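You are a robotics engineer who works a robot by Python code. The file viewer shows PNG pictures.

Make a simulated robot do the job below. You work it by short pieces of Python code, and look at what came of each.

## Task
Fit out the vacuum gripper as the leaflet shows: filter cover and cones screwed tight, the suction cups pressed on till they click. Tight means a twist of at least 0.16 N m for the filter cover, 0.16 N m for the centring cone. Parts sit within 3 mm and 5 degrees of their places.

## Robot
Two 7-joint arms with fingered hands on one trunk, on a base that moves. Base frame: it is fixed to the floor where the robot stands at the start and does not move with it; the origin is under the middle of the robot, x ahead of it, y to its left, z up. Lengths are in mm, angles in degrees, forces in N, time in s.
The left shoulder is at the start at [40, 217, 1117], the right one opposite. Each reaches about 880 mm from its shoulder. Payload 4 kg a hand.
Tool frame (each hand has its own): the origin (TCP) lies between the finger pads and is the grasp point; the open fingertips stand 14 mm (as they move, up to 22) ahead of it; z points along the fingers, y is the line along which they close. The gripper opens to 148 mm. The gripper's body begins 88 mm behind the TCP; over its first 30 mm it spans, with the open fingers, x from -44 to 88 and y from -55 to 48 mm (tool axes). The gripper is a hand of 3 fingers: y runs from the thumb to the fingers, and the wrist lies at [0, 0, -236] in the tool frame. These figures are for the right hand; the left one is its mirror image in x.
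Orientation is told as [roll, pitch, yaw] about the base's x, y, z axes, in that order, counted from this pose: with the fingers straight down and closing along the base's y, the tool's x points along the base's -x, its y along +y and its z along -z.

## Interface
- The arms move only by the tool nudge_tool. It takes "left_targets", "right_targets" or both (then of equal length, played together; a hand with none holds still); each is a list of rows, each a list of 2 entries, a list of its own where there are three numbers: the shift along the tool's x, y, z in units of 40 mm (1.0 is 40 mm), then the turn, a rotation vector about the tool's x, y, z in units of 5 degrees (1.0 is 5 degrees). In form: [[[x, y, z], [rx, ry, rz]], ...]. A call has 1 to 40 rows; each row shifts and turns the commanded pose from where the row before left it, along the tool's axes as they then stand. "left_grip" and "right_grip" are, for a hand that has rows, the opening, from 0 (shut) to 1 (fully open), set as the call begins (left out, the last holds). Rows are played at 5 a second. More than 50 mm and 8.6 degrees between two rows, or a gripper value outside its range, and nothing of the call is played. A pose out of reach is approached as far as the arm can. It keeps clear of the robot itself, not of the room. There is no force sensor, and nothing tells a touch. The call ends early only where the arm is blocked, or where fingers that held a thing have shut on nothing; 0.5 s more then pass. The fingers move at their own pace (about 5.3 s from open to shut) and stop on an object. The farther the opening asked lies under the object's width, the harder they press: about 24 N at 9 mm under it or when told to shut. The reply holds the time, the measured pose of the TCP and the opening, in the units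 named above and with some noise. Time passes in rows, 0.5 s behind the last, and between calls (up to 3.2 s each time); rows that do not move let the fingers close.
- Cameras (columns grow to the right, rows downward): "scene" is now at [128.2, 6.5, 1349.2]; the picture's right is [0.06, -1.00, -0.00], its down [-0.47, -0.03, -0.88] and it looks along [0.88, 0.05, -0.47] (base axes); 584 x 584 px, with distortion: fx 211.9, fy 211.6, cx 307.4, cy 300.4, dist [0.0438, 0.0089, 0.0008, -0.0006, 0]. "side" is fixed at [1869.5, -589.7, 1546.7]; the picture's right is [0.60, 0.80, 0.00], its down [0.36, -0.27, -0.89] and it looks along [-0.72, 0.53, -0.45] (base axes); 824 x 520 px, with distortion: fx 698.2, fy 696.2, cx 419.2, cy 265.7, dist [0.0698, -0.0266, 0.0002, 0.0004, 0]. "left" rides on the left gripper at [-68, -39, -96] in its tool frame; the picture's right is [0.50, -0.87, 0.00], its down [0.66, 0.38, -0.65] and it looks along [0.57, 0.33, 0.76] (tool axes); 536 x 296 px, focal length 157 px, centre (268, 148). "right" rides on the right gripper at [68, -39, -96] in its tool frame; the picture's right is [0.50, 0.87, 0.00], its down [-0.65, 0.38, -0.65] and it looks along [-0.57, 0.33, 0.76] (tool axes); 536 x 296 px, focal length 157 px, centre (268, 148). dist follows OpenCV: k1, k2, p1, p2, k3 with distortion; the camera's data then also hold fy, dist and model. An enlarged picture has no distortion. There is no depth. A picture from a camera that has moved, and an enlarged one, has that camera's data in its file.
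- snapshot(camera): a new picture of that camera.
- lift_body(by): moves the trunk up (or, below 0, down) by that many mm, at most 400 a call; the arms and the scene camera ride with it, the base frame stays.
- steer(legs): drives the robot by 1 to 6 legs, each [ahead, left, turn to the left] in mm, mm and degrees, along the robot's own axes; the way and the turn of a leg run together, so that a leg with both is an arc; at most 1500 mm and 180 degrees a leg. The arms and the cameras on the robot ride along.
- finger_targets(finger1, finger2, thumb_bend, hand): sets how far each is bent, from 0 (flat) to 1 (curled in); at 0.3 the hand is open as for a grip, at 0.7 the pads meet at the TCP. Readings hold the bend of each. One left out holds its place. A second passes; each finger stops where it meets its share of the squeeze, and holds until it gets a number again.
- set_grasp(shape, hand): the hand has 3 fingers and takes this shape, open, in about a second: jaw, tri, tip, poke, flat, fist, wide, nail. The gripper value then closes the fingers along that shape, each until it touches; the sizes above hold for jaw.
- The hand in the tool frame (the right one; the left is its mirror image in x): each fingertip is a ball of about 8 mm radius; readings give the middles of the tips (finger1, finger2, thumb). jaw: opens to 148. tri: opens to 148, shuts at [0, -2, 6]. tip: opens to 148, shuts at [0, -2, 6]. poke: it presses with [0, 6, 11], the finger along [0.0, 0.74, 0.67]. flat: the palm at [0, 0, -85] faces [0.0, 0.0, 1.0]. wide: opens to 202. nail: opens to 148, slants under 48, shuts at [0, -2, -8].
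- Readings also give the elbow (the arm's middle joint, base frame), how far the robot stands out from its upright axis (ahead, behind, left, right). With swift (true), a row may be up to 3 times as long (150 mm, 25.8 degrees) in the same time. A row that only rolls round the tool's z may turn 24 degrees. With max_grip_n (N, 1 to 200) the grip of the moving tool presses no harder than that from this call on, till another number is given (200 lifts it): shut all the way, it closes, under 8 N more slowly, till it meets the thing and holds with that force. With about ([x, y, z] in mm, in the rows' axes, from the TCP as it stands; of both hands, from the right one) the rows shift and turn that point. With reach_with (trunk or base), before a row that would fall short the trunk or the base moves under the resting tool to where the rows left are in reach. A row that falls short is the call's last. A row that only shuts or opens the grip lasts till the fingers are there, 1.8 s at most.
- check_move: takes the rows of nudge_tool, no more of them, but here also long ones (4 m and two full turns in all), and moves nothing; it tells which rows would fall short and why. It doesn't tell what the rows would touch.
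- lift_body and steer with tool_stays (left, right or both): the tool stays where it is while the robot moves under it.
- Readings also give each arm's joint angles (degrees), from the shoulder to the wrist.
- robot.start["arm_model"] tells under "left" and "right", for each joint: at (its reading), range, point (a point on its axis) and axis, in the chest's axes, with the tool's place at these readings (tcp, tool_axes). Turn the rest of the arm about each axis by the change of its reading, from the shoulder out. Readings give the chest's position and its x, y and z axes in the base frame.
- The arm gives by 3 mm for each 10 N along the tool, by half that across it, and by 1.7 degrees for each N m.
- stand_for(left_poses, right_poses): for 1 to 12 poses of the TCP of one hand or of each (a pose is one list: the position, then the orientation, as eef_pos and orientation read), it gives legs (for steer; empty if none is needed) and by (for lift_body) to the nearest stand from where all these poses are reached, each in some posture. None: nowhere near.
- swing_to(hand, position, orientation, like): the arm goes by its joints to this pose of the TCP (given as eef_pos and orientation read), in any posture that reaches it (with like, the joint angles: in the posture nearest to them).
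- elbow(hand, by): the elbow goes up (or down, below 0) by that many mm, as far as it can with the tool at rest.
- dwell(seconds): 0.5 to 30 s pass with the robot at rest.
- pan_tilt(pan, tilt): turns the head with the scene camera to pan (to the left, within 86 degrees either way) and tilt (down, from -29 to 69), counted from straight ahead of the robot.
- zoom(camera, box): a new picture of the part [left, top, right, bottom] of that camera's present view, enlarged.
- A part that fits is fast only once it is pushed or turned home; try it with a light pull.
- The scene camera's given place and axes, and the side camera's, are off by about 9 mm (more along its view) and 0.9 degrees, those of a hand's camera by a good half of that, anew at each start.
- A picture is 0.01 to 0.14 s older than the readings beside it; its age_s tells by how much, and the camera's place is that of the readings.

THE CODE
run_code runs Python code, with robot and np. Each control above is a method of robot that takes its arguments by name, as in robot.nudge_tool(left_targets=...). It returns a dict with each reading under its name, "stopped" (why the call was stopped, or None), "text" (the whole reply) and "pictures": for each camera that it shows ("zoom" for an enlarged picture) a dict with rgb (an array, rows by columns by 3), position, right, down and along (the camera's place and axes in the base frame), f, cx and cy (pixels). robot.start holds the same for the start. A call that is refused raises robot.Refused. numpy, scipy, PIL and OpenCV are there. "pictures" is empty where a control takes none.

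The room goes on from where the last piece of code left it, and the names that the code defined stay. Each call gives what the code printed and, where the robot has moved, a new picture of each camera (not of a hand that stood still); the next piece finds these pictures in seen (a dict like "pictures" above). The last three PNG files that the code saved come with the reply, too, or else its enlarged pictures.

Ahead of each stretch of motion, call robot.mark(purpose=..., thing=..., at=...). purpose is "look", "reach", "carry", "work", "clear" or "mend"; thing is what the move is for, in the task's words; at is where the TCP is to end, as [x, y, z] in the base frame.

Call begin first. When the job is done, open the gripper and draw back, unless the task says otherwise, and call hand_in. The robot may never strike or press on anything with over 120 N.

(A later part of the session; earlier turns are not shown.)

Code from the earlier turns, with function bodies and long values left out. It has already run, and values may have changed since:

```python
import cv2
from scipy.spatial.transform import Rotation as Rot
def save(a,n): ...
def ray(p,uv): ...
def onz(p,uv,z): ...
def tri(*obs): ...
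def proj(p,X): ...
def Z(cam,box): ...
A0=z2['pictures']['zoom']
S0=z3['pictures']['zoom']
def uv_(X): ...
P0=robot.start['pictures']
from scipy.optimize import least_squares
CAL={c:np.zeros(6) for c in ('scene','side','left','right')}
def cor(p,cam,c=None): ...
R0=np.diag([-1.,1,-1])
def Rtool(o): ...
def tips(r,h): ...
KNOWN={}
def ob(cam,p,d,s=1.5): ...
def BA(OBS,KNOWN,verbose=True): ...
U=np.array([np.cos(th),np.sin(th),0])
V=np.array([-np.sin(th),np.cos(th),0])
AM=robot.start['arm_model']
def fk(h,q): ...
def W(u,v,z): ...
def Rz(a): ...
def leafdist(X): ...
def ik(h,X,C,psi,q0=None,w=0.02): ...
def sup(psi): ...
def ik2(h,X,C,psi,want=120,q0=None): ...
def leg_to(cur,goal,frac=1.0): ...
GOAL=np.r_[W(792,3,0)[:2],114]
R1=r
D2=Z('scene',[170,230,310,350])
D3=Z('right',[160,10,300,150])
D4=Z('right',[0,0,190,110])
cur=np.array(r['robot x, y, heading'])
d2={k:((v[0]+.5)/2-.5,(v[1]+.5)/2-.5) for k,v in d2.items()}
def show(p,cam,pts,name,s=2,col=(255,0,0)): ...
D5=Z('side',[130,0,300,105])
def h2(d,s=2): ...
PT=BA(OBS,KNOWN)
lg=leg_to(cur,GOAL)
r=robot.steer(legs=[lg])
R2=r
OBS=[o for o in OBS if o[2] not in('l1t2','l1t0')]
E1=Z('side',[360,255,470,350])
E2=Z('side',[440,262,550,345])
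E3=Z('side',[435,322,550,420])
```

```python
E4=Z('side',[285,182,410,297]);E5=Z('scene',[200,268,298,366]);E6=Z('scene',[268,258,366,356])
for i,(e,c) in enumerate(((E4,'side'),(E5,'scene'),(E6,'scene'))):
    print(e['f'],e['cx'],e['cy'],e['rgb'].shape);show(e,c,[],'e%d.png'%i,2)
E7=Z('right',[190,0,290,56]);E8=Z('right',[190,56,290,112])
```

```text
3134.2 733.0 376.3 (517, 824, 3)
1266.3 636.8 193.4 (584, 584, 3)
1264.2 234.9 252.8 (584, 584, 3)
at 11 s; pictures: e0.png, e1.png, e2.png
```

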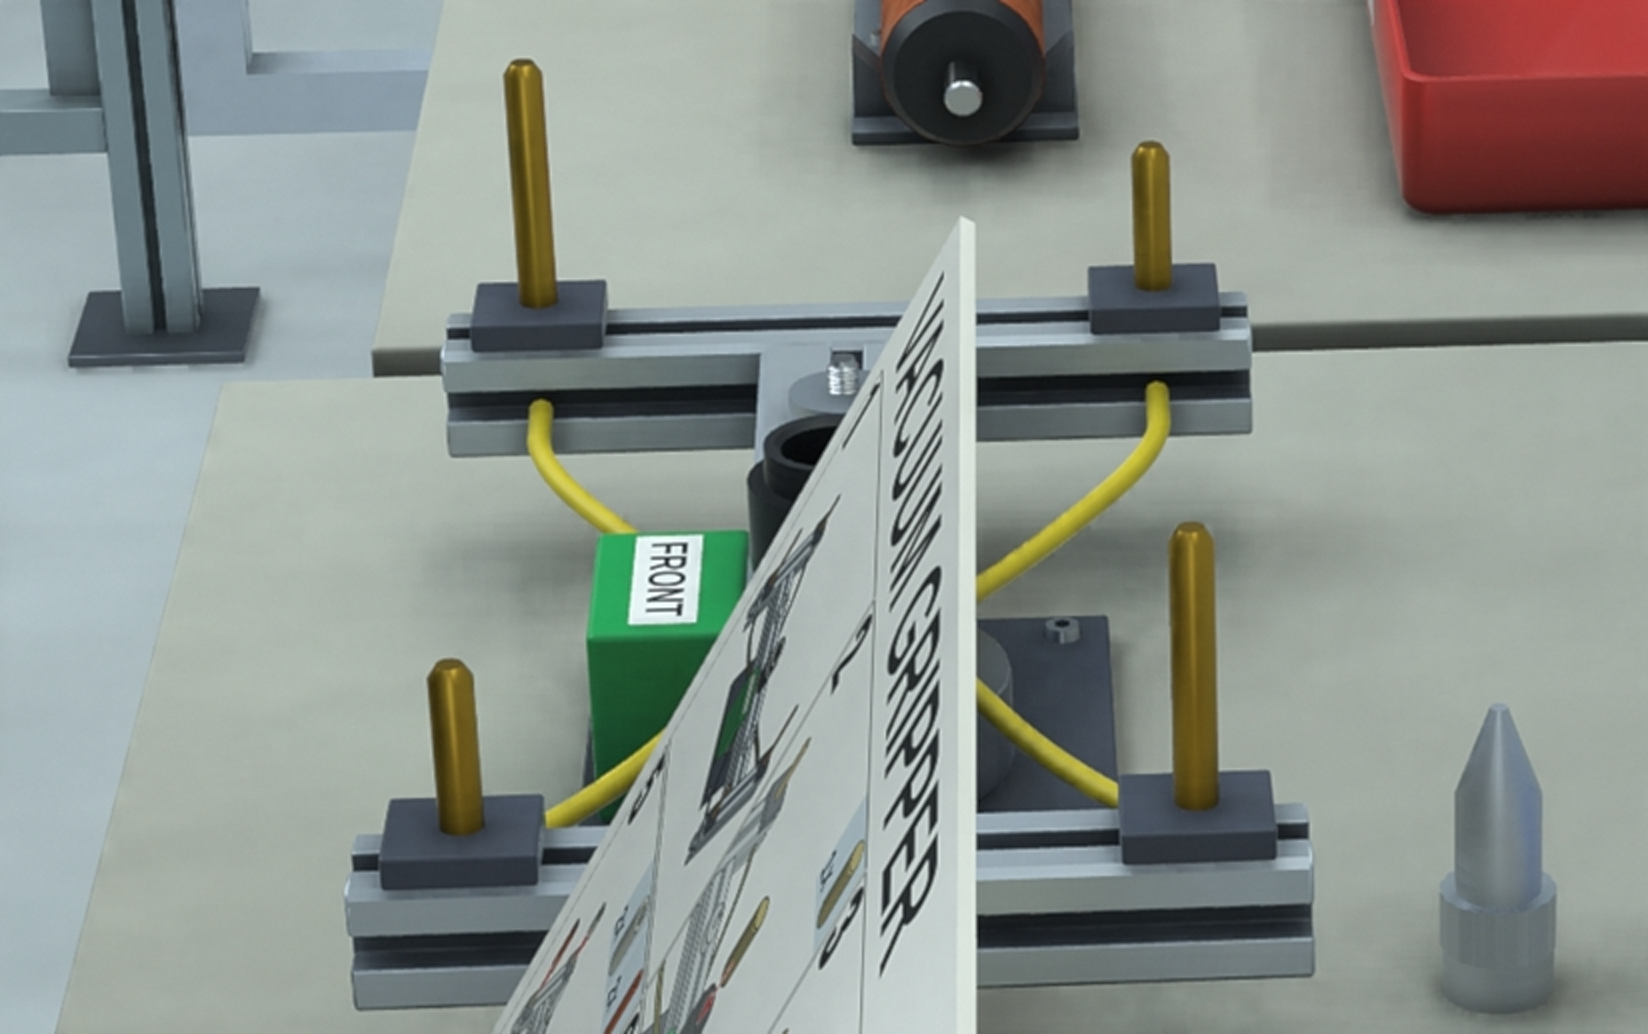

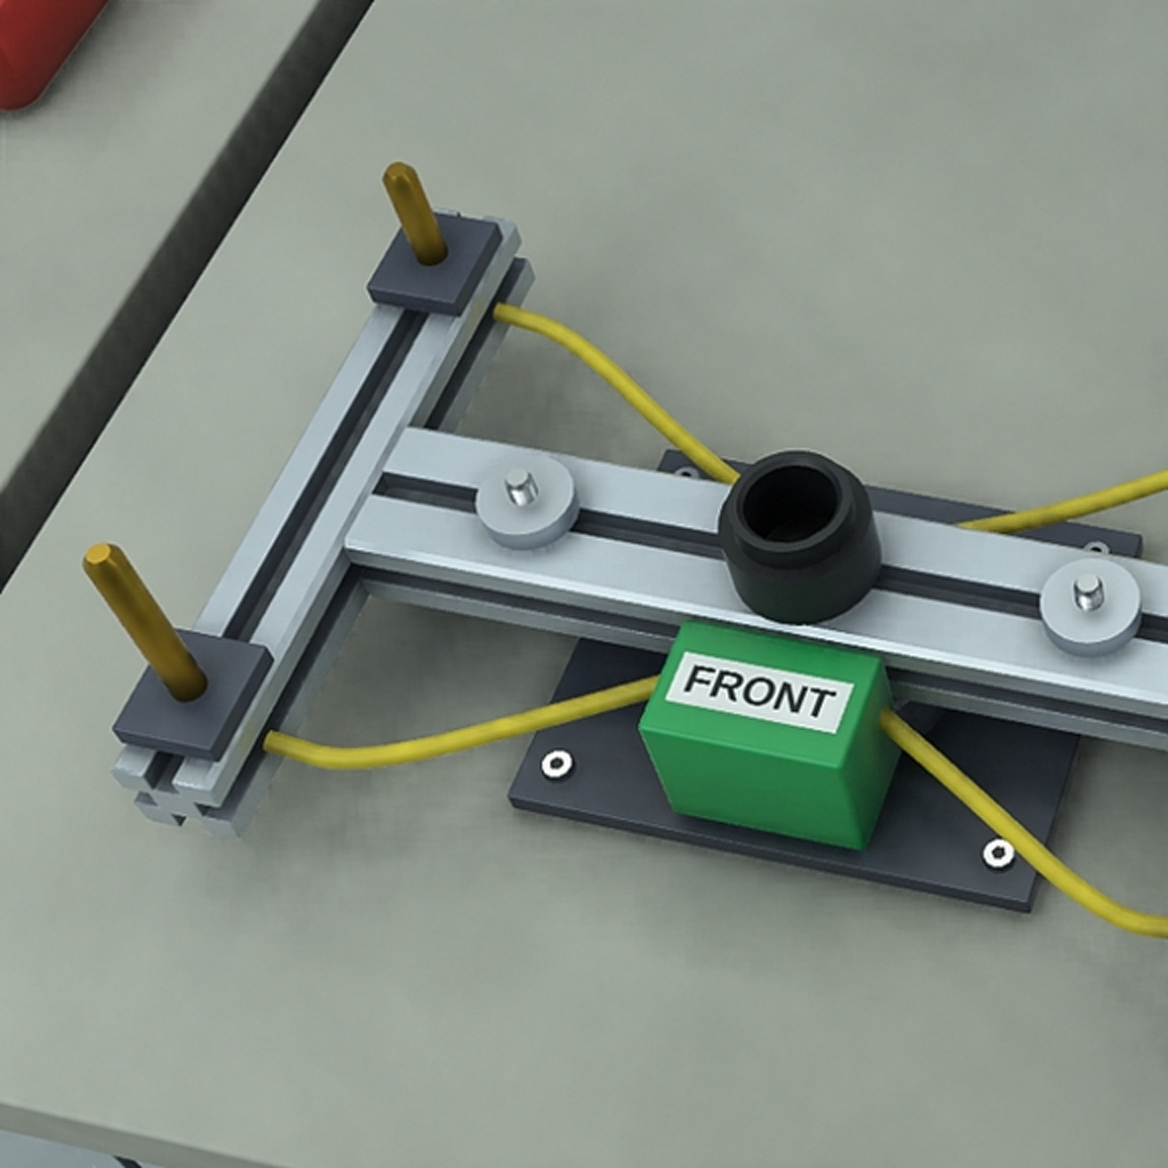

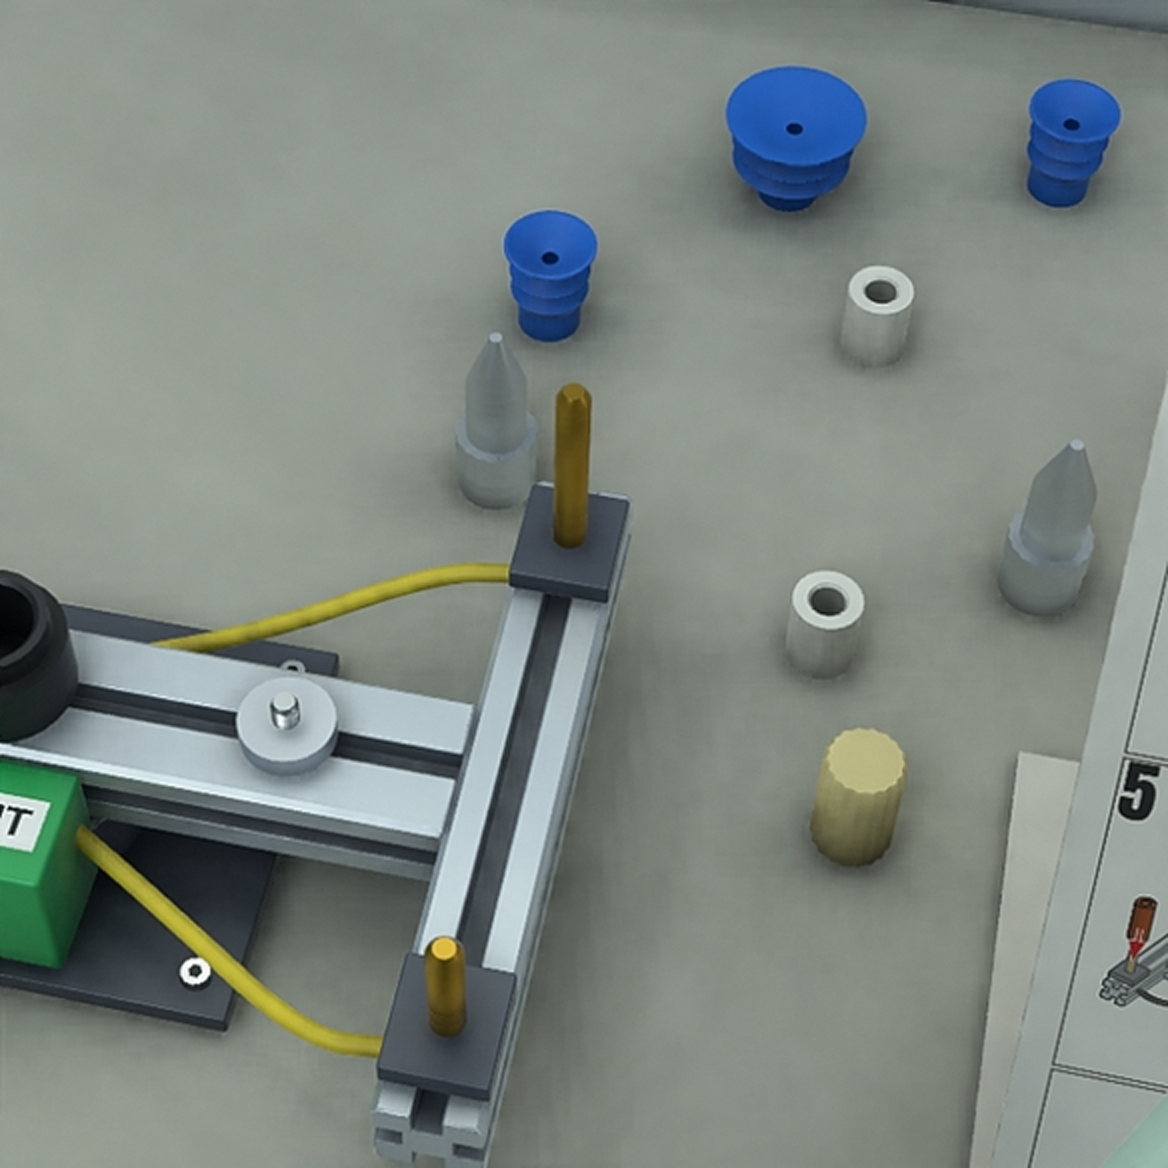

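```python
OBS=[o for o in OBS if o[1] is not S0 or o[2]=='bFL']
OBS=[o for o in OBS if o[2]!='lTR']
ob('side',E1,h2(dict(cone1=(908.5,62),cone2=(966,544),whA=(698.5,586),whB=(1450,557.5),smA=(1303,218),filt=(330,583),or1=(1573,843))),.5)
ob('side',E2,h2(dict(bigA=(942,355.5),smB=(1213.5,658))),.5)
ob('side',E3,h2(dict(or2=(541,636),red=(510,465),bigB=(1138,577))),.5)
ob('side',E4,h2(dict(pinFL=(522,63.5),pinBL=(1150,145),pinFR=(449,664),pinBR=(1191,526.5),studL=(843,360),
   bFLa=(478,284),bFLb=(606,281),bBRa=(1270,770),bBRb=(1275,824),bFRa=(386,799),bBLa=(1215,263))),.5)
ob('scene',E5,h2(dict(pinFL=(98.5,553),pinBL=(397.5,171),studL=(518,477),studR=(1087,583),hous=(790,503),
   bFLa=(160,627),bFLb=(205,629),scrFL=(556.5,763),scrFR=(998,852.5))),.5)
OBS=[o for o in OBS if o[2] not in('bFLa','bFLb','bBRa','bBRb','bFRa','bBLa')]
ob('scene',E6,h2(dict(pinFR=(444,947),pinBR=(573.5,392),cone1=(495.5,338),cone2=(1076.5,445),whA=(828,599),whB=(881,290),filt=(866.5,760),smA=(551,244),bigA=(796.5,115.5),smB=(1075,111),studR=(284,701),scrFR=(195,971))),.5)
ob('scene',D2,h2(dict(scrFL=(402,902),scrFR=(718,801))),.7);ob('right',D3,h2(dict(scrFL=(651,369),scrFR=(540,234))),.7)
def BA(OBS,KNOWN,verbose=True):
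    from scipy.sparse import lil_matrix
    cams=list(CAL);names=sorted({o[2] for o in OBS})
    key=lambda c,p:(c,)+tuple(np.r_[p['position'],p['along']].round(4))
    poses=sorted({key(o[0],o[1]) for o in OBS});pi={k:i for i,k in enumerate(poses)};ni={n:i for i,n in enumerate(names)}
    X0=[KNOWN[n][0] if n in KNOWN else PT[n] if n in PT else tri(*[(cor(p,c),uv) for c,p,k,uv,s in OBS if k==n])[0] for n in names]
    a=24+6*len(poses)
    x0=np.r_[np.concatenate([CAL[c] for c in cams]),np.zeros(6*len(poses)),np.concatenate(X0)]
    pri={'scene':[5,5,8,.55,.55,.55],'side':[5,5,8,.55,.55,.55],'left':[3,3,4,.3,.3,.3],'right':[3,3,4,.3,.3,.3]}
    nz={'scene':[.2]*3+[.03]*3,'side':[.001]*6,'left':[.25]*3+[.05]*3,'right':[.25]*3+[.05]*3}
    grp={}
    for j,o in enumerate(OBS): grp.setdefault(id(o[1]),[]).append(j)
    G=[(OBS[js[0]][0],OBS[js[0]][1],pi[key(*OBS[js[0]][:2])],js,[ni[OBS[j][2]] for j in js],np.array([OBS[j][3] for j in js]),np.array([OBS[j][4] for j in js])[:,None]) for js in grp.values()]
    kn=[n for n in names if n in KNOWN]
    def f(x):
        C={c:x[6*i:6*i+6] for i,c in enumerate(cams)};P=x[a:].reshape(-1,3);N=x[24:a].reshape(-1,6)
        res=np.zeros((len(OBS),2))
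        for c,p,ip,js,ks,uv,s in G: res[js]=(proj(cor(p,c,C[c]+N[ip]),P[ks])-uv)/s
        return np.concatenate([res.ravel()]+[C[c]/pri[c] for c in cams]+[N[i]/nz[k[0]] for i,k in enumerate(poses)]+[(P[ni[n]]-KNOWN[n][0])/KNOWN[n][1] for n in kn])
    s=least_squares(f,x0,loss='soft_l1',f_scale=2,x_scale='jac',max_nfev=15)
    for i,c in enumerate(cams): CAL[c]=s.x[6*i:6*i+6].copy()
    P={n:s.x[a+3*i:a+3+3*i].copy() for i,n in enumerate(names)}
    sd=np.sqrt(np.diag(np.linalg.inv(s.jac.T@s.jac)))
    if verbose:
        for i,c in enumerate(cams):
            if c!='left': print(c,CAL[c].round(2),sd[6*i:6*i+6].round(2))
        for i,o in enumerate(OBS):
            e=s.fun[2*i:2*i+2]*o[4]
            if np.linalg.norm(e)>2.2*o[4]: print('res',o[0],o[2],e.round(1),o[1]['position'])
        for i,k in enumerate(poses):
            if k[0] in('right','scene') and verbose>1: print(k[:4],s.x[24+6*i:30+6*i].round(2))
    return P
PT=BA(OBS,KNOWN,2)
def uv1(X): return np.array([X@U,X@V,X[2]]).round(1)
for n in PT:
    if n not in KNOWN: print(n,PT[n].round(1),uv1(PT[n]))
def ring(p,cam,X,l,r_,s=2):
    q=cor(p,cam);l=(np.array(l)+.5)/s-.5;r_=(np.array(r_)+.5)/s-.5
    o,d=ray(q,(l+r_)/2);t=((X-o)[:2]@d[:2])/(d[:2]@d[:2]);z=o[2]+t*d[2]
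    w=[]
    for e in (l,r_):
        o,d=ray(q,e);n=np.array([-d[1],d[0]])/np.hypot(*d[:2]);w.append((X-o)[:2]@n)
    return round(z,1),round(abs(w[0]-w[1]),1)
for n,p,rs in [('whA',E1,[((636,586),(762,586)),((639,724),(762,724)),((668,590),(729,590))]),('cone2',E1,[((906,657),(1025,657)),((884,784),(1044,784)),((887,914),(1040,914))]),
 ('smB',E2,[((1105,654),(1322,662)),((1113,724),(1303,734)),((1113,775),(1295,785)),((1126,812),(1276,820)),((1124,872),(1271,880))]),
 ('bigA',E2,[((783,350),(1101,361)),((799,414),(1077,426)),((801,464),(1069,476)),((861,558),(996,564))]),
 ('red',E3,[((367,462),(654,470)),((363,642),(646,648))]),('or2',E3,[((465,636),(617,636)),((457,940),(603,942))]),
 ('pinFR',E4,[((428,680),(473,680)),((439,825),(484,825))]),('pinBR',E4,[((1173,799),(1218,799))])]:
    print(n,[ring(p,'side',PT[n],*x) for x in rs])
print('filt',ring(E6,'scene',PT['filt'],(827,754),(906,766)),ring(E6,'scene',PT['filt'],(813,826),(890,838)))
print('hous',[ring(E5,'scene',PT['hous'],*x) for x in [((743,510),(837,496)),((731,512),(849,494)),((718,528),(869,504)),((732,572),(881,548))]])
print('studR',[ring(E6,'scene',PT['studR'],*x) for x in [((270,705),(299,702)),((237,726),(337,713))]])
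```

```text
scene [-9.79 -1.25 -3.55 -0.37 -1.16  0.14] [0.94 0.85 0.87 0.09 0.09 0.07]
side [ 0.5   0.99  9.94  0.08 -0.02  0.09] [2.46 2.74 2.69 0.1  0.1  0.09]
right [-1.76  3.36  0.13 -0.    0.32  0.01] [1.36 1.28 1.09 0.12 0.14 0.1 ]
('right', np.float64(362.1), np.float64(-175.3), np.float64(1223.4)) [-0.03  0.01  0.01 -0.   -0.   -0.  ]
('right', np.float64(636.9), np.float64(-133.7), np.float64(1428.1)) [ 0.02  0.01 -0.01  0.    0.01  0.  ]
('scene', np.float64(128.2), np.float64(6.5), np.float64(1349.2)) [-0.03 -0.    0.02 -0.   -0.01 -0.  ]
('scene', np.float64(472.9), np.float64(-387.7), np.float64(1514.5)) [-0.08  0.02 -0.06 -0.   -0.02  0.  ]
('scene', np.float64(681.0), np.float64(-315.7), np.float64(1514.6)) [ 0.1  -0.02  0.04  0.    0.03  0.  ]
bFL [352.7 105.9 850.1] [243.6 276.3 850.1]
bigA [995.9 269.7 886.8] [703.1 755.1 886.8]
bigB [1224.5   95.1  887. ] [989.5 727.6 887. ]
cone1 [849.1 179.7 921.3] [626.1 601.2 921.3]
cone2 [999.1  78.6 921.1] [806.8 594.6 921.1]
filt [903.   15.1 891.2] [758.7 489.8 891.2]
hous [674.3 113.4 941.8] [512.6 452.5 941.8]
lBL [ 862.4 -138.6  852. ] [805.5 337.9 852. ]
lTL [ 940.9  -13.  1113.3] [ 805.8  486.  1113.3]
or1 [1108.7  115.8  904. ] [880.2 684.  904. ]
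or2 [1200.2   -2.6  904.5] [1020.4  631.8  904.5]
pinBL [591.2 260.8 958.8] [364.2 533.7 958.8]
pinBR [843.5 101.1 985.2] [662.8 531.5 985.2]
pinFL [505.4 126.2 986.1] [362.5 374.1 986.1]
pinFR [757.7 -33.8 958.6] [661.2 371.6 958.6]
red [1140.7   42.   883. ] [946.3 638.2 883. ]
scrFL [588.6 105.4 861.3] [444.1 400.5 861.3]
scrFR [703.1  33.  860.4] [579.5 399.4 860.4]
smA [891.5 241.  887.2] [629.6 675.6 887.2]
smB [1089.4  237.1  887.1] [799.8 776.8 887.1]
studL [602.9 159.  928.3] [427.9 453.5 928.3]
studR [745.8  68.7 927.8] [597.  452.3 927.8]
whA [921.8  79.1 877.3] [740.9 554.2 877.3]
whB [992.8 190.8 877.1] [742.2 686.5 877.1]
whA [(np.float64(877.2), np.float64(22.0)), (np.float64(849.2), np.float64(21.7)), (np.float64(876.4), np.float64(10.7))]
cone2 [(np.float64(899.5), np.float64(19.8)), (np.float64(874.9), np.float64(26.8)), (np.float64(849.2), np.float64(25.9))]
smB [(np.float64(887.1), np.float64(31.7)), (np.float64(874.9), np.float64(27.9)), (np.float64(866.0), np.float64(26.8)), (np.float64(859.7), np.float64(22.2)), (np.float64(849.3), np.float64(21.8))]
bigA [(np.float64(886.7), np.float64(49.8)), (np.float64(875.1), np.float64(43.7)), (np.float64(866.1), np.float64(42.3)), (np.float64(849.4), np.float64(21.4))]
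red [(np.float64(882.8), np.float64(44.5)), (np.float64(848.9), np.float64(44.5))]
or2 [(np.float64(904.5), np.float64(22.0)), (np.float64(849.4), np.float64(21.6))]
pinFR [(np.float64(954.7), np.float64(9.5)), (np.float64(919.7), np.float64(9.6))]
pinBR [(np.float64(919.8), np.float64(9.9))]
filt (np.float64(890.6), np.float64(22.8)) (np.float64(849.4), np.float64(23.2))
hous [(np.float64(941.9), np.float64(25.7)), (np.float64(941.9), np.float64(32.3)), (np.float64(935.6), np.float64(41.6)), (np.float64(913.3), np.float64(42.1))]
studR [(np.float64(926.7), np.float64(8.1)), (np.float64(918.4), np.float64(28.2))]
at 11 s; pictures: none, as the robot has not moved
```

```python
from scipy.interpolate import CubicSpline
from scipy.ndimage import gaussian_filter1d
ZB=849.3;LAST=r;LOG=[]
def Rof(yaw,lean=0,ldir=180):
    d=np.cos(np.radians(ldir))*U+np.sin(np.radians(ldir))*V   # top of the tool leans toward d
    return Rot.from_rotvec(np.cross([0,0,1],d)*np.radians(lean)).as_matrix()@Rz(yaw)@R0
def pose(r=None):
    r=r or LAST;return np.array(r['right_eef_pos'],float),Rtool(r['right_orientation'])
def split(R):
    z=-R[:,2];ax=np.cross([0,0,1],z);s=np.linalg.norm(ax);tv=ax/s*np.arctan2(s,z[2]) if s>1e-9 else np.zeros(3)
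    M=Rot.from_rotvec(-tv).as_matrix()@R@R0;return tv,np.degrees(np.arctan2(M[1,0],M[0,0]))
def plan(pts,R1=None,dyaw=None,step=38,start=None,round_=25,rspan=(0,1),nmin=2,rstep=8.3):
    p0,Ra=start or pose();R1=Ra if R1 is None else R1
    t0,y0=split(Ra);t1,y1=split(R1);dy=(y1-y0+180)%360-180
    if dyaw is not None: dy+=360*round((dyaw-dy)/360)
    P=np.array([p0]+[np.array(p,float) for p in pts]);s=np.r_[0,np.cumsum(np.linalg.norm(np.diff(P,axis=0),axis=1)+1e-6)]
    N=400;g=np.linspace(0,1,N);D=np.array([np.interp(g*s[-1],s,P[:,k]) for k in range(3)]).T
    if len(P)>2 and round_>0:
        E=np.r_[2*D[0]-D[:0:-1],D,2*D[-1]-D[-2::-1]];D=gaussian_filter1d(E,min(round_/s[-1],.2)*N,axis=0)[N-1:2*N-1]
    w=np.clip((g-rspan[0])/(rspan[1]-rspan[0]),0,1);ang=np.hypot(dy,np.degrees(np.linalg.norm(t1-t0)))
    c=np.r_[0,np.cumsum(np.maximum(np.linalg.norm(np.diff(D,axis=0),axis=1)/step,np.diff(w)*ang/rstep)+1e-9)]
    n=max(nmin,int(np.ceil(c[-1])))
    while True:
        k=np.arange(n);v=np.minimum(1,np.minimum((k+1)/2.5,(n-k)/3.0))
        if v.sum()>=c[-1]: break
        n+=1
    gs=np.interp(np.cumsum(v)/v.sum()*c[-1],c,g);out=[]
    for x in gs:
        ww=np.interp(x,g,w)
        out.append((np.array([np.interp(x,g,D[:,k]) for k in range(3)]),Rot.from_rotvec(t0+(t1-t0)*ww).as_matrix()@Rz(y0+dy*ww)@R0))
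    return [(p0,Ra)]+out
def rows_of(ps):
    return [[(Ra.T@(b-a)/40).tolist(),(np.degrees(Rot.from_matrix(Ra.T@Rb).as_rotvec())/5).tolist()] for (a,Ra),(b,Rb) in zip(ps[:-1],ps[1:])]
def chest(r=None):
    r=r or LAST;return np.array(r['chest position']),np.array(r['chest axes']).T
def clear_q(q):
    C,Rc=chest();P=fk('right',q)[0]@Rc.T+C
    return min(leafdist(P[i]+(P[j]-P[i])*k) for i,j in((1,3),(3,5),(5,6)) for k in np.linspace(0,1,12)),P[3]
def sim(ps,q=None,show_=True):
    q=np.array(LAST['right_joint angles'] if q is None else q,float);C,Rc=chest();rg=np.array(AM['right']['range']);out=[]
    for p,R in ps[1:]:
        for it in range(6):
            _,t,Rq=fk('right',q);e=np.r_[Rc.T@(p-C)-t,300*Rot.from_matrix(Rc.T@R@Rq.T).as_rotvec()]
            J=np.zeros((6,7))
            for i in range(7):
                d=q.copy();d[i]+=.01;_,t2,R2_=fk('right',d);J[:,i]=np.r_[t2-t,300*Rot.from_matrix(R2_@Rq.T).as_rotvec()]/.01
            dq=J.T@np.linalg.solve(J@J.T+1e-2*np.eye(6),e);q=np.clip(q+dq*min(1,6/abs(dq).max()),rg[:,0],rg[:,1])
        cl,el=clear_q(q);out.append((q.copy(),cl,el,np.linalg.norm(e)))
    if show_: print('sim n',len(out),'end',q.round(),'elbow',uv_(el),'clear end %.0f min %.0f err %.1f'%(cl,min(o[1] for o in out),max(o[3] for o in out)))
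    return q
def rep(r):
    p,R=pose(r);tv,y=split(R);q=r['right_joint angles']
    print('t',r['time'],'stop',r['stopped'],'p',p,'uv',uv1(p),'ori',r['right_orientation'],'w',r['right_gripper_width'],'\n  q',q,'elbow',uv_(np.array(r['right_elbow'])),'clear %.0f'%clear_q(q)[0],'chest',r['chest position'],'\n  tips',r['right_fingertips'])
    extra=[l for l in r['text'].split('\n') if not l.startswith(('time','left_','right_','trunk','robot x','stands','chest','head'))]
    if extra: print('  ',extra)
def play(rows,grip=None,quiet=False,**kw):
    global LAST
    if grip is not None: kw['right_grip']=float(grip)
    r=robot.nudge_tool(right_targets=rows,**kw);LAST=r;LOG.append(r)
    if not quiet or r['stopped']: rep(r)
    return r
for lean,ld in [(12,180),(12,150),(12,210),(15,180),(15,150),(15,210)]:
    Rg=Rof(208,lean,ld);G=PT['filt']+[0,0,-9]-Rg[:,2]*10
    print(lean,ld,end=' ');sim(plan([G-Rg[:,2]*140,G],Rg))
```

```text
12 180 sim n 17 end [  75.   70. -114.  119. -135.   84.   27.] elbow [ 934.  558. 1272.] clear end 66 min 66 err 0.0
12 150 sim n 17 end [  74.   72. -111.  115. -126.   81.   20.] elbow [ 947.  555. 1273.] clear end 70 min 70 err 0.0
12 210 sim n 17 end [  76.   69. -117.  124. -144.   86.   35.] elbow [ 931.  558. 1272.] clear end 60 min 60 err 0.0
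15 180 sim n 17 end [  76.   68. -115.  117. -134.   87.   26.] elbow [ 919.  560. 1271.] clear end 73 min 73 err 0.0
15 150 sim n 17 end [  74.   70. -111.  112. -124.   83.   17.] elbow [ 936.  557. 1271.] clear end 76 min 76 err 0.0
15 210 sim n 16 end [  77.   67. -119.  123. -145.   89.   36.] elbow [ 915.  561. 1271.] clear end 66 min 66 err 0.0
at 11 s; pictures: none, as the robot has not moved
```

```python
Rg=Rof(208,13,160);G=PT['filt']+[0,0,-9]-Rg[:,2]*10
ps=plan([G-Rg[:,2]*190,G-Rg[:,2]*85],Rg,rspan=(0,.85));sim(ps);rows=rows_of(ps)
c=robot.check_move(right_targets=rows);print(c['text'])
print(ps[-1][0],ps[-1][0]+np.array(LAST['right_fingertips'])@Rg.T)
if 'every row' in c['text']:
    robot.mark(purpose='reach',thing='filter',at=G.round().tolist())
    r=play(rows,grip=48/148)
    print(pose()[0]-ps[-1][0],np.degrees(Rot.from_matrix(pose()[1]@Rg.T).as_rotvec()))
```

```text
sim n 16 end [  87.   73. -111.  120. -125.   97.   15.] elbow [ 945.  559. 1306.] clear end 116 min 116 err 0.0
every row is in reach
right fingertips at the last pose, as now bent (base frame): [[975.0, 30.0, 980.0], [850.0, -38.0, 975.0], [856.0, 102.0, 950.0]]
[889.78222857  31.91702221 974.76080014] [[971.50511912  29.65256557 980.86419227]
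 [846.86916022 -38.37460239 975.25686059]
 [853.60211747 101.46810425 950.60843901]]
t 15.6 stop None p [893.1  32.1 971.8] uv [741.4 499.1 971.8] ori [12.9, 2.1, -151.6] w 47.5 
  q [85.6, 73.7, -109.0, 121.0, -125.7, 97.6, 14.6] elbow [ 953.  558. 1299.] clear 111 chest [665.8, -409.9, 1322.0] 
  tips [[28.0, 15.2, 5.3], [-27.0, 16.6, 6.2], [0.2, -32.0, 6.0]]
   ["right joints allow a turn about the tool's z of: [160.0, -190.0]"]
[ 3.31777143  0.18297779 -2.96080014] [-0.16121813  0.09860486  0.14237802]
at 16 s; pictures: scene, right, left, side
```

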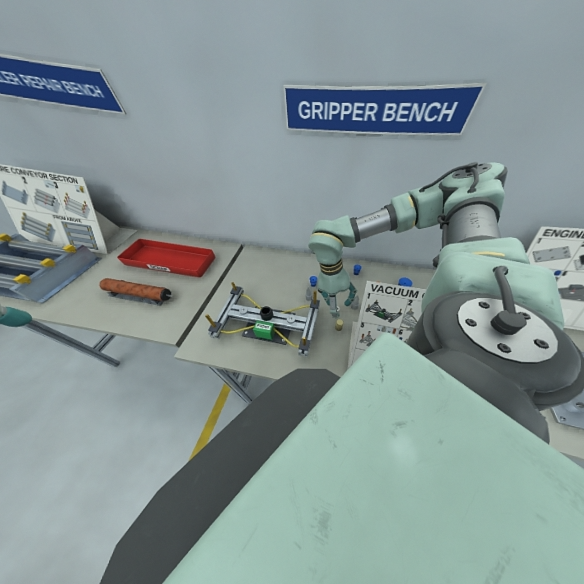

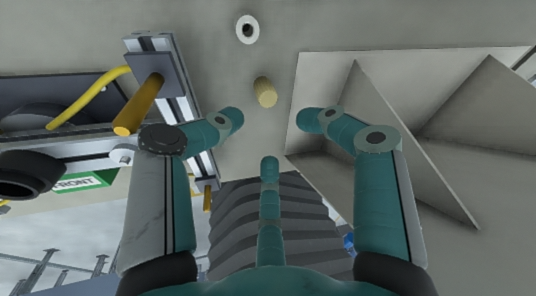

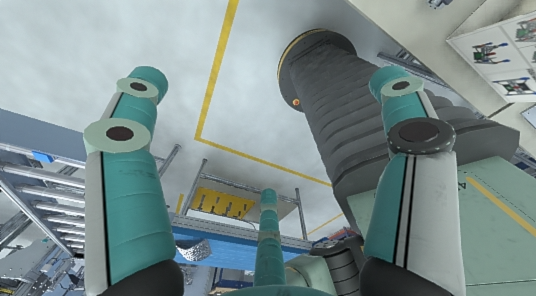

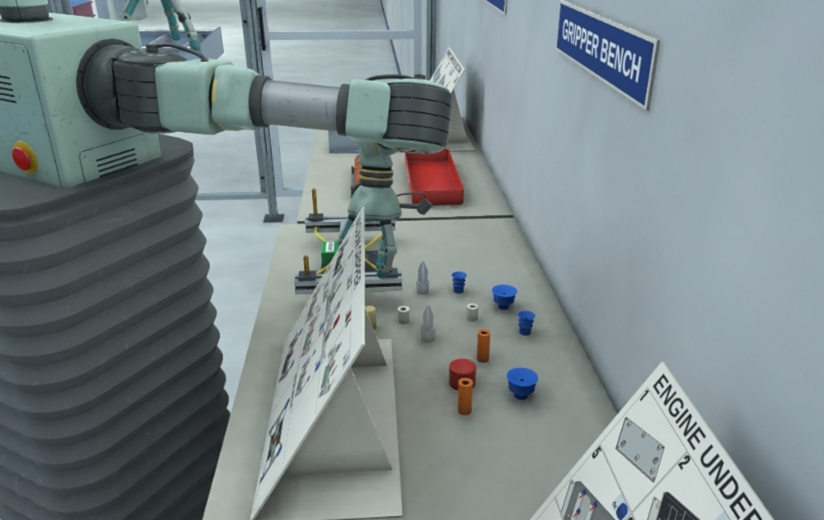

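```python
R3=r
F1=Z('right',[190,5,340,115]);F2=Z('right',[90,60,240,220]);F3=Z('scene',[285,240,385,340])
for i,(e,c) in enumerate(((F1,'right'),(F2,'right'),(F3,'scene'))):
    show(e,c,[PT[n] for n in PT if n not in KNOWN]+list(tips(R3,'right')),'e%d.png'%i,2)
print(F1['position'],F2['position'],seen['right']['position'],r['pictures']['right']['position'] if 'right' in r['pictures'] else None)
print(F1['along'],F2['along'],seen['right']['along'])
p,R=pose();print(R.T@(F1['position']-p),R.T@F1['along'],R.T@F1['right'])
print(F3['position'],E6['position'],F3['along'],E6['along'])
```

```text
[ 921.8  115.5 1058.5] [ 921.8  115.5 1058.5] [ 921.8  115.5 1058.5] None
[-0.2443 -0.6862 -0.6851] [-0.2443 -0.6862 -0.6851] [-0.2443 -0.6862 -0.6851]
[ 68.04638667 -39.39345839 -95.46719173] [-0.56601256  0.32670001  0.75684333] [5.00337959e-01 8.65924291e-01 3.30665506e-04]
[ 686.9 -314.  1514.5] [ 681.  -315.7 1514.6] [ 0.214   0.5732 -0.7909] [ 0.2166  0.5741 -0.7896]
at 16 s; pictures: e0.png, e1.png, e2.png
```

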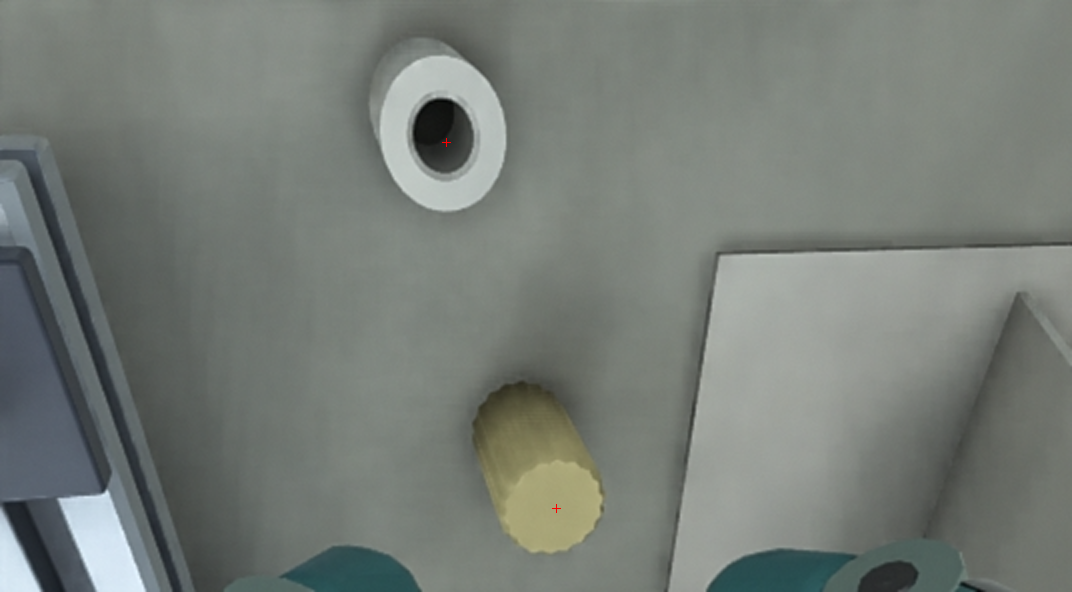

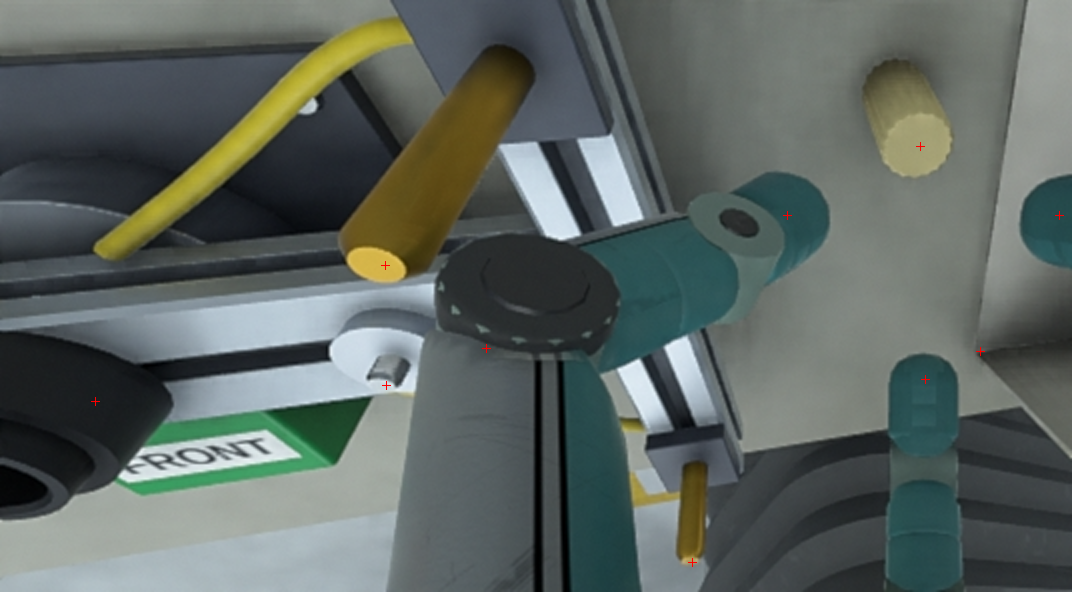

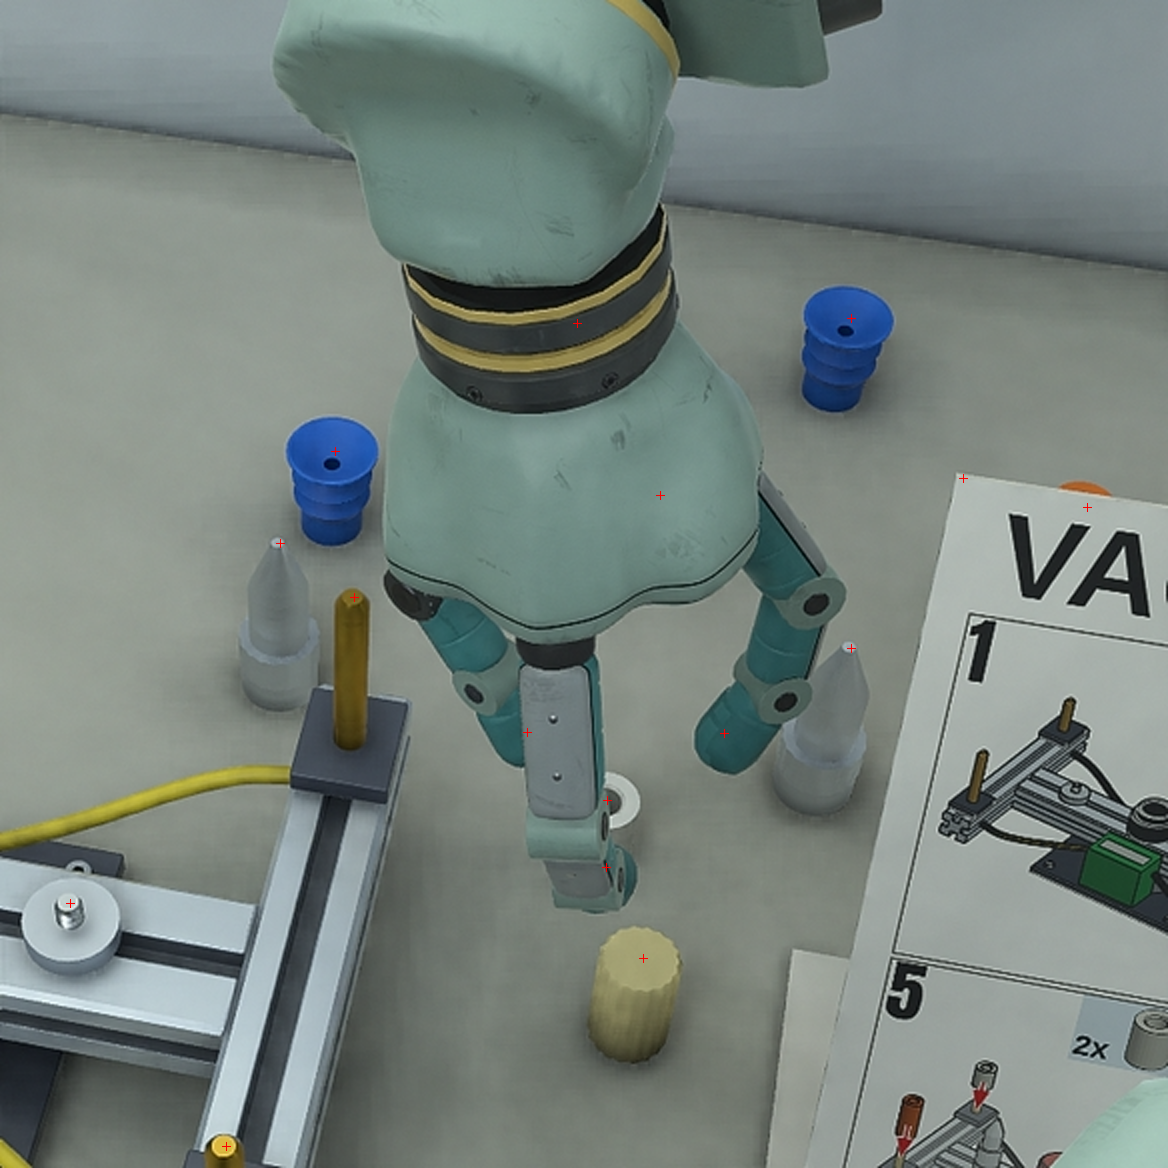

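```python
al=np.array([-0.566,0.3268,0.7568]);al/=np.linalg.norm(al);ri=np.array([.5,np.sqrt(.75),0]);MT=np.array([ri,np.cross(al,ri),al]).T;CT=np.array([67.9,-39.2,-96.0])
def cpose(p):
    M=np.array([p['right'],p['down'],p['along']],float).T;u_,_,vt=np.linalg.svd(M@MT.T);R=u_@vt
    return np.array(p['position'])-R@CT,R
for rr,pp in ((robot.start,P0['right']),(R1,D3),(R2,E7),(R3,F1)):
    print(cpose(pp)[0].round(1),rr['right_eef_pos'])
ob('right',F1,h2(dict(whA=(443,136),filt=(553,507))),1.0)
ob('right',F2,h2(dict(pinBR=(376,265),pinFR=(690,563),studR=(383,383))),.7)
ob('scene',F3,h2(dict(pinBR=(351.5,597),pinFR=(223.5,1145),studR=(68,902),cone1=(277.5,543),cone2=(848.5,647),filt=(641,958),smA=(332.5,451),smB=(849,317.5),lTL=(957,473))),.5)
PT=BA(OBS,KNOWN,2)
print(PT['filt'],PT['hous'],uv1(PT['lTL']))
G=PT['filt']+[0,0,-9]-Rg[:,2]*6
ps=plan([G],Rg,step=25,start=cpose(F1));q=sim(ps)
```

```text
[ 430.  -136.1 1127.4] [430.0, -137.9, 1127.5]
[ 609.5  -60.3 1332. ] [609.5, -60.7, 1332.6]
[ 608.2   31.5 1333.2] [608.5, 31.8, 1333.6]
[893.2  32.2 971.2] [893.1, 32.1, 971.8]
scene [-9.58 -0.89 -3.4  -0.32 -1.19  0.1 ] [0.88 0.77 0.83 0.08 0.08 0.07]
side [-1.100e-01 -9.100e-01  1.086e+01  3.000e-02  1.000e-02  4.000e-02] [2.22 2.39 2.35 0.09 0.09 0.08]
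right [-1.59  3.71  0.5  -0.01  0.31 -0.03] [0.78 0.81 0.69 0.08 0.11 0.08]
('right', np.float64(362.1), np.float64(-175.3), np.float64(1223.4)) [-0.01  0.02 -0.   -0.    0.   -0.  ]
('right', np.float64(636.9), np.float64(-133.7), np.float64(1428.1)) [ 0.02 -0.02 -0.03  0.01  0.01  0.  ]
('right', np.float64(921.8), np.float64(115.5), np.float64(1058.5)) [-0.02  0.03  0.04 -0.01 -0.   -0.  ]
('scene', np.float64(128.2), np.float64(6.5), np.float64(1349.2)) [-0.06  0.    0.01 -0.01 -0.02 -0.  ]
('scene', np.float64(472.9), np.float64(-387.7), np.float64(1514.5)) [-0.1   0.02 -0.07 -0.   -0.04  0.  ]
('scene', np.float64(681.0), np.float64(-315.7), np.float64(1514.6)) [ 0.07 -0.04  0.08  0.01  0.02  0.  ]
('scene', np.float64(686.9), np.float64(-314.0), np.float64(1514.5)) [ 0.08  0.02 -0.02 -0.    0.03 -0.  ]
[902.53189759  15.43921976 891.84092654] [674.02588287 113.59423193 942.21570392] [ 804.4  486.4 1114.4]
sim n 6 end [  73.   70. -112.  115. -129.   83.   22.] elbow [ 937.  560. 1268.] clear end 69 min 69 err 0.0
at 16 s; pictures: none, as the robot has not moved
```

```python
def now():
    return cpose(robot.snapshot(camera='right')['pictures']['right'])
ZERO=[[0,0,0],[0,0,0]]
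r=play(rows_of(ps));p,R=now();print(p-G)
if not r['stopped'] and np.linalg.norm(p-G)<2.5:
    r=play([ZERO],grip=0,max_grip_n=12)
G1=Z('right',[190,90,346,200]);G2=Z('scene',[285,250,385,350])
```

```text
t 17.2 stop None p [900.   14.1 891. ] uv [756.7 487.4 891. ] ori [13.0, 2.1, -151.5] w 47.5 
  q [74.9, 70.3, -113.0, 116.6, -128.7, 83.0, 22.5] elbow [ 939.  560. 1273.] clear 70 chest [665.8, -409.9, 1322.4] 
  tips [[28.0, 15.2, 5.3], [-27.0, 16.6, 6.2], [0.2, -32.0, 6.0]]
   ["right joints allow a turn about the tool's z of: [160.0, -200.0]"]
[-2.12939821 -1.72106472  1.47046075]
at 17 s; pictures: scene, right, side, 048_zoom.png, 049_zoom.png
```

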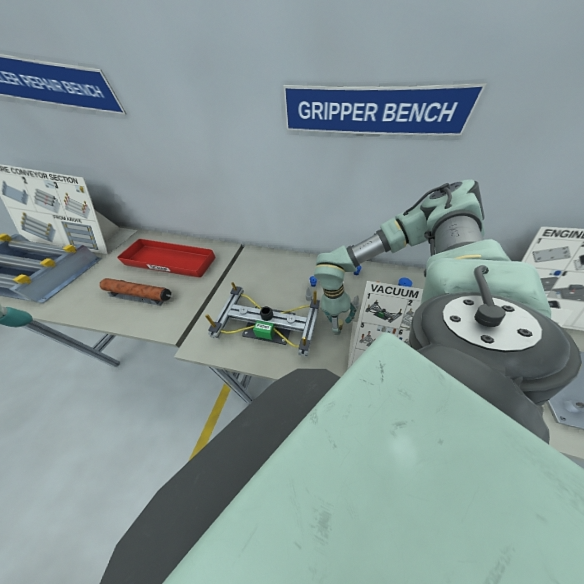

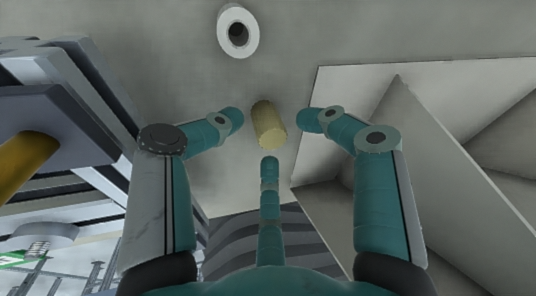

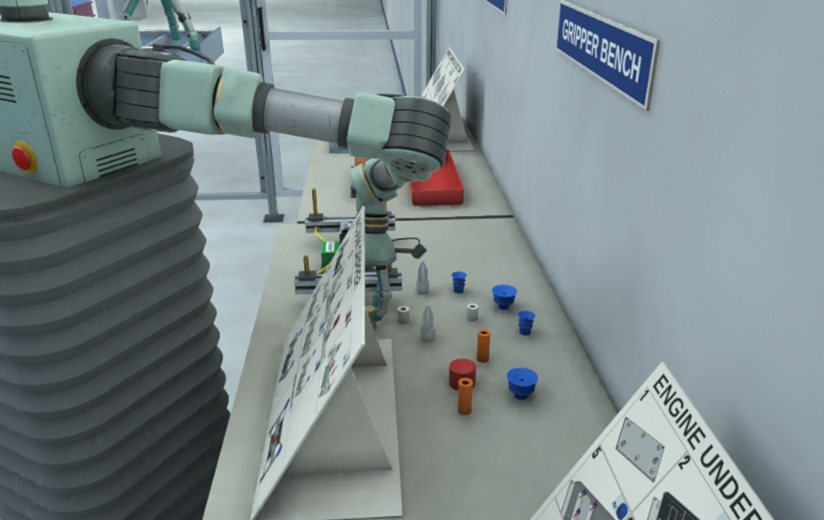

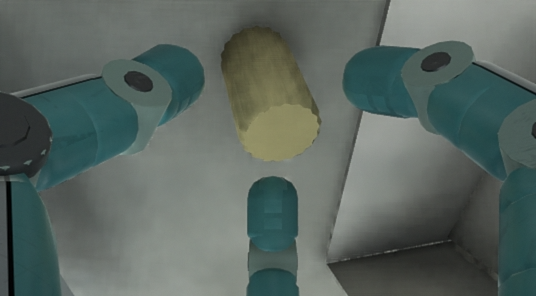

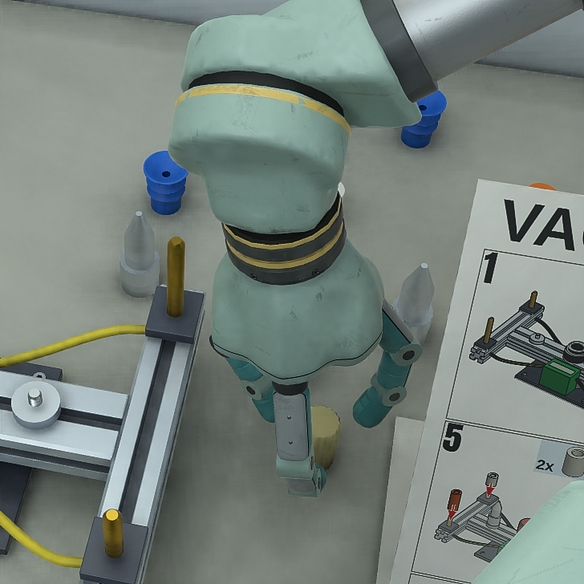

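```python
print(cpose(G1)[0]-G,cpose(seen['right'])[0]-G,now()[0]-G)
KF='right fingertips at the last pose, as now bent (base frame)'
def cmdpose(n=10,amp=15):
    # commanded pose, from the dry-run's fingertip places (nothing moves)
    rng=np.random.default_rng(1);A=[];B=[];T=np.array(LAST['right_fingertips'])
    for i in range(n):
        d=rng.uniform(-amp,amp,3);c=robot.check_move(right_targets=[[(d/40).tolist(),[0,0,0]]])
        if KF in c: A+=list(T+d);B+=c[KF]
    A=np.array(A);B=np.array(B);R=Rot.align_vectors(B-B.mean(0),A-A.mean(0))[0].as_matrix()
    return B.mean(0)-R@A.mean(0),R
import time;t=time.time();pc,Rc_=cmdpose();print(time.time()-t,pc-G,np.degrees(Rot.from_matrix(Rc_@Rg.T).as_rotvec()),np.degrees(Rot.from_matrix(now()[1]@Rg.T).as_rotvec()))
```

```text
[-2.12939821 -1.72106472  1.47046075] [-2.12939821 -1.72106472  1.47046075] [-2.12939821 -1.72106472  1.47046075]
0.770951509475708 [-1.08546314  0.28599066  2.72586896] [-0.03429552 -0.09195103 -0.44768983] [-0.07509916  0.17707749  0.12566821]
at 17 s; pictures: scene, side
```

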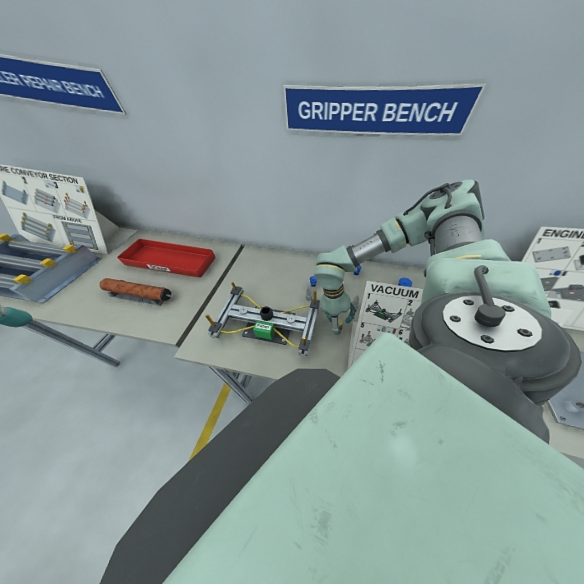

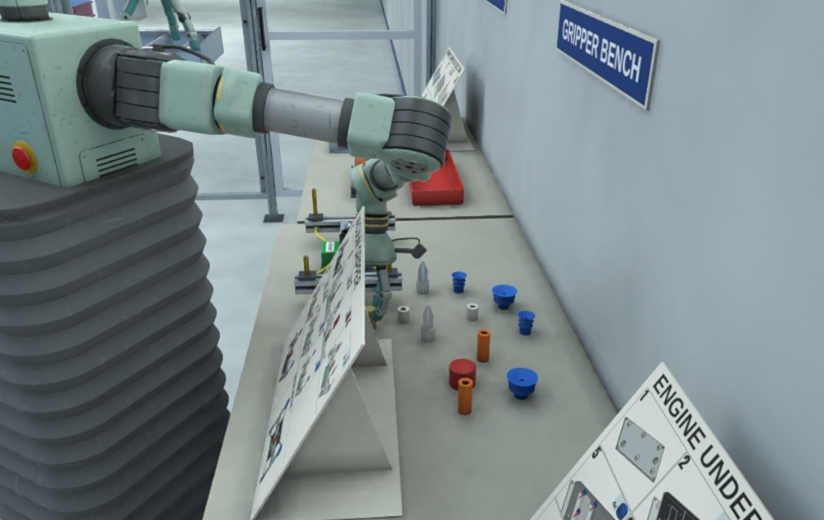

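```python
G3=Z('right',[190,0,300,62]);G4=Z('right',[225,95,325,157]);G5=Z('right',[0,130,150,270])
p,R=now()
r=play([[(R.T@(G-p)/40).tolist(),[0,0,0]]]+[ZERO]*6,grip=0,max_grip_n=12)
print(now()[0]-G)
G6=Z('right',[218,95,328,165])
show(G3,'right',[PT['whA']],'e0.png');show(G4,'right',[PT['filt']],'e1.png');show(G6,'right',[PT['filt']],'e2.png')
```

```text
t 19.1 stop None p [903.1  17.7 890.2] uv [757.4 492.1 890.2] ori [12.9, 2.1, -151.6] w 21.5 
  q [74.9, 70.6, -112.9, 116.0, -128.5, 82.8, 21.9] elbow [ 941.  558. 1270.] clear 71 chest [665.8, -409.9, 1322.4] 
  tips [[16.9, 8.5, 4.9], [-14.7, 9.1, 5.3], [-0.5, -14.4, 5.0]]
   ["right joints allow a turn about the tool's z of: [160.0, -200.0]"]
[1.03882689 0.4330568  0.92460795]
at 19 s; pictures: scene, right, side, e0.png, e1.png, e2.png
```

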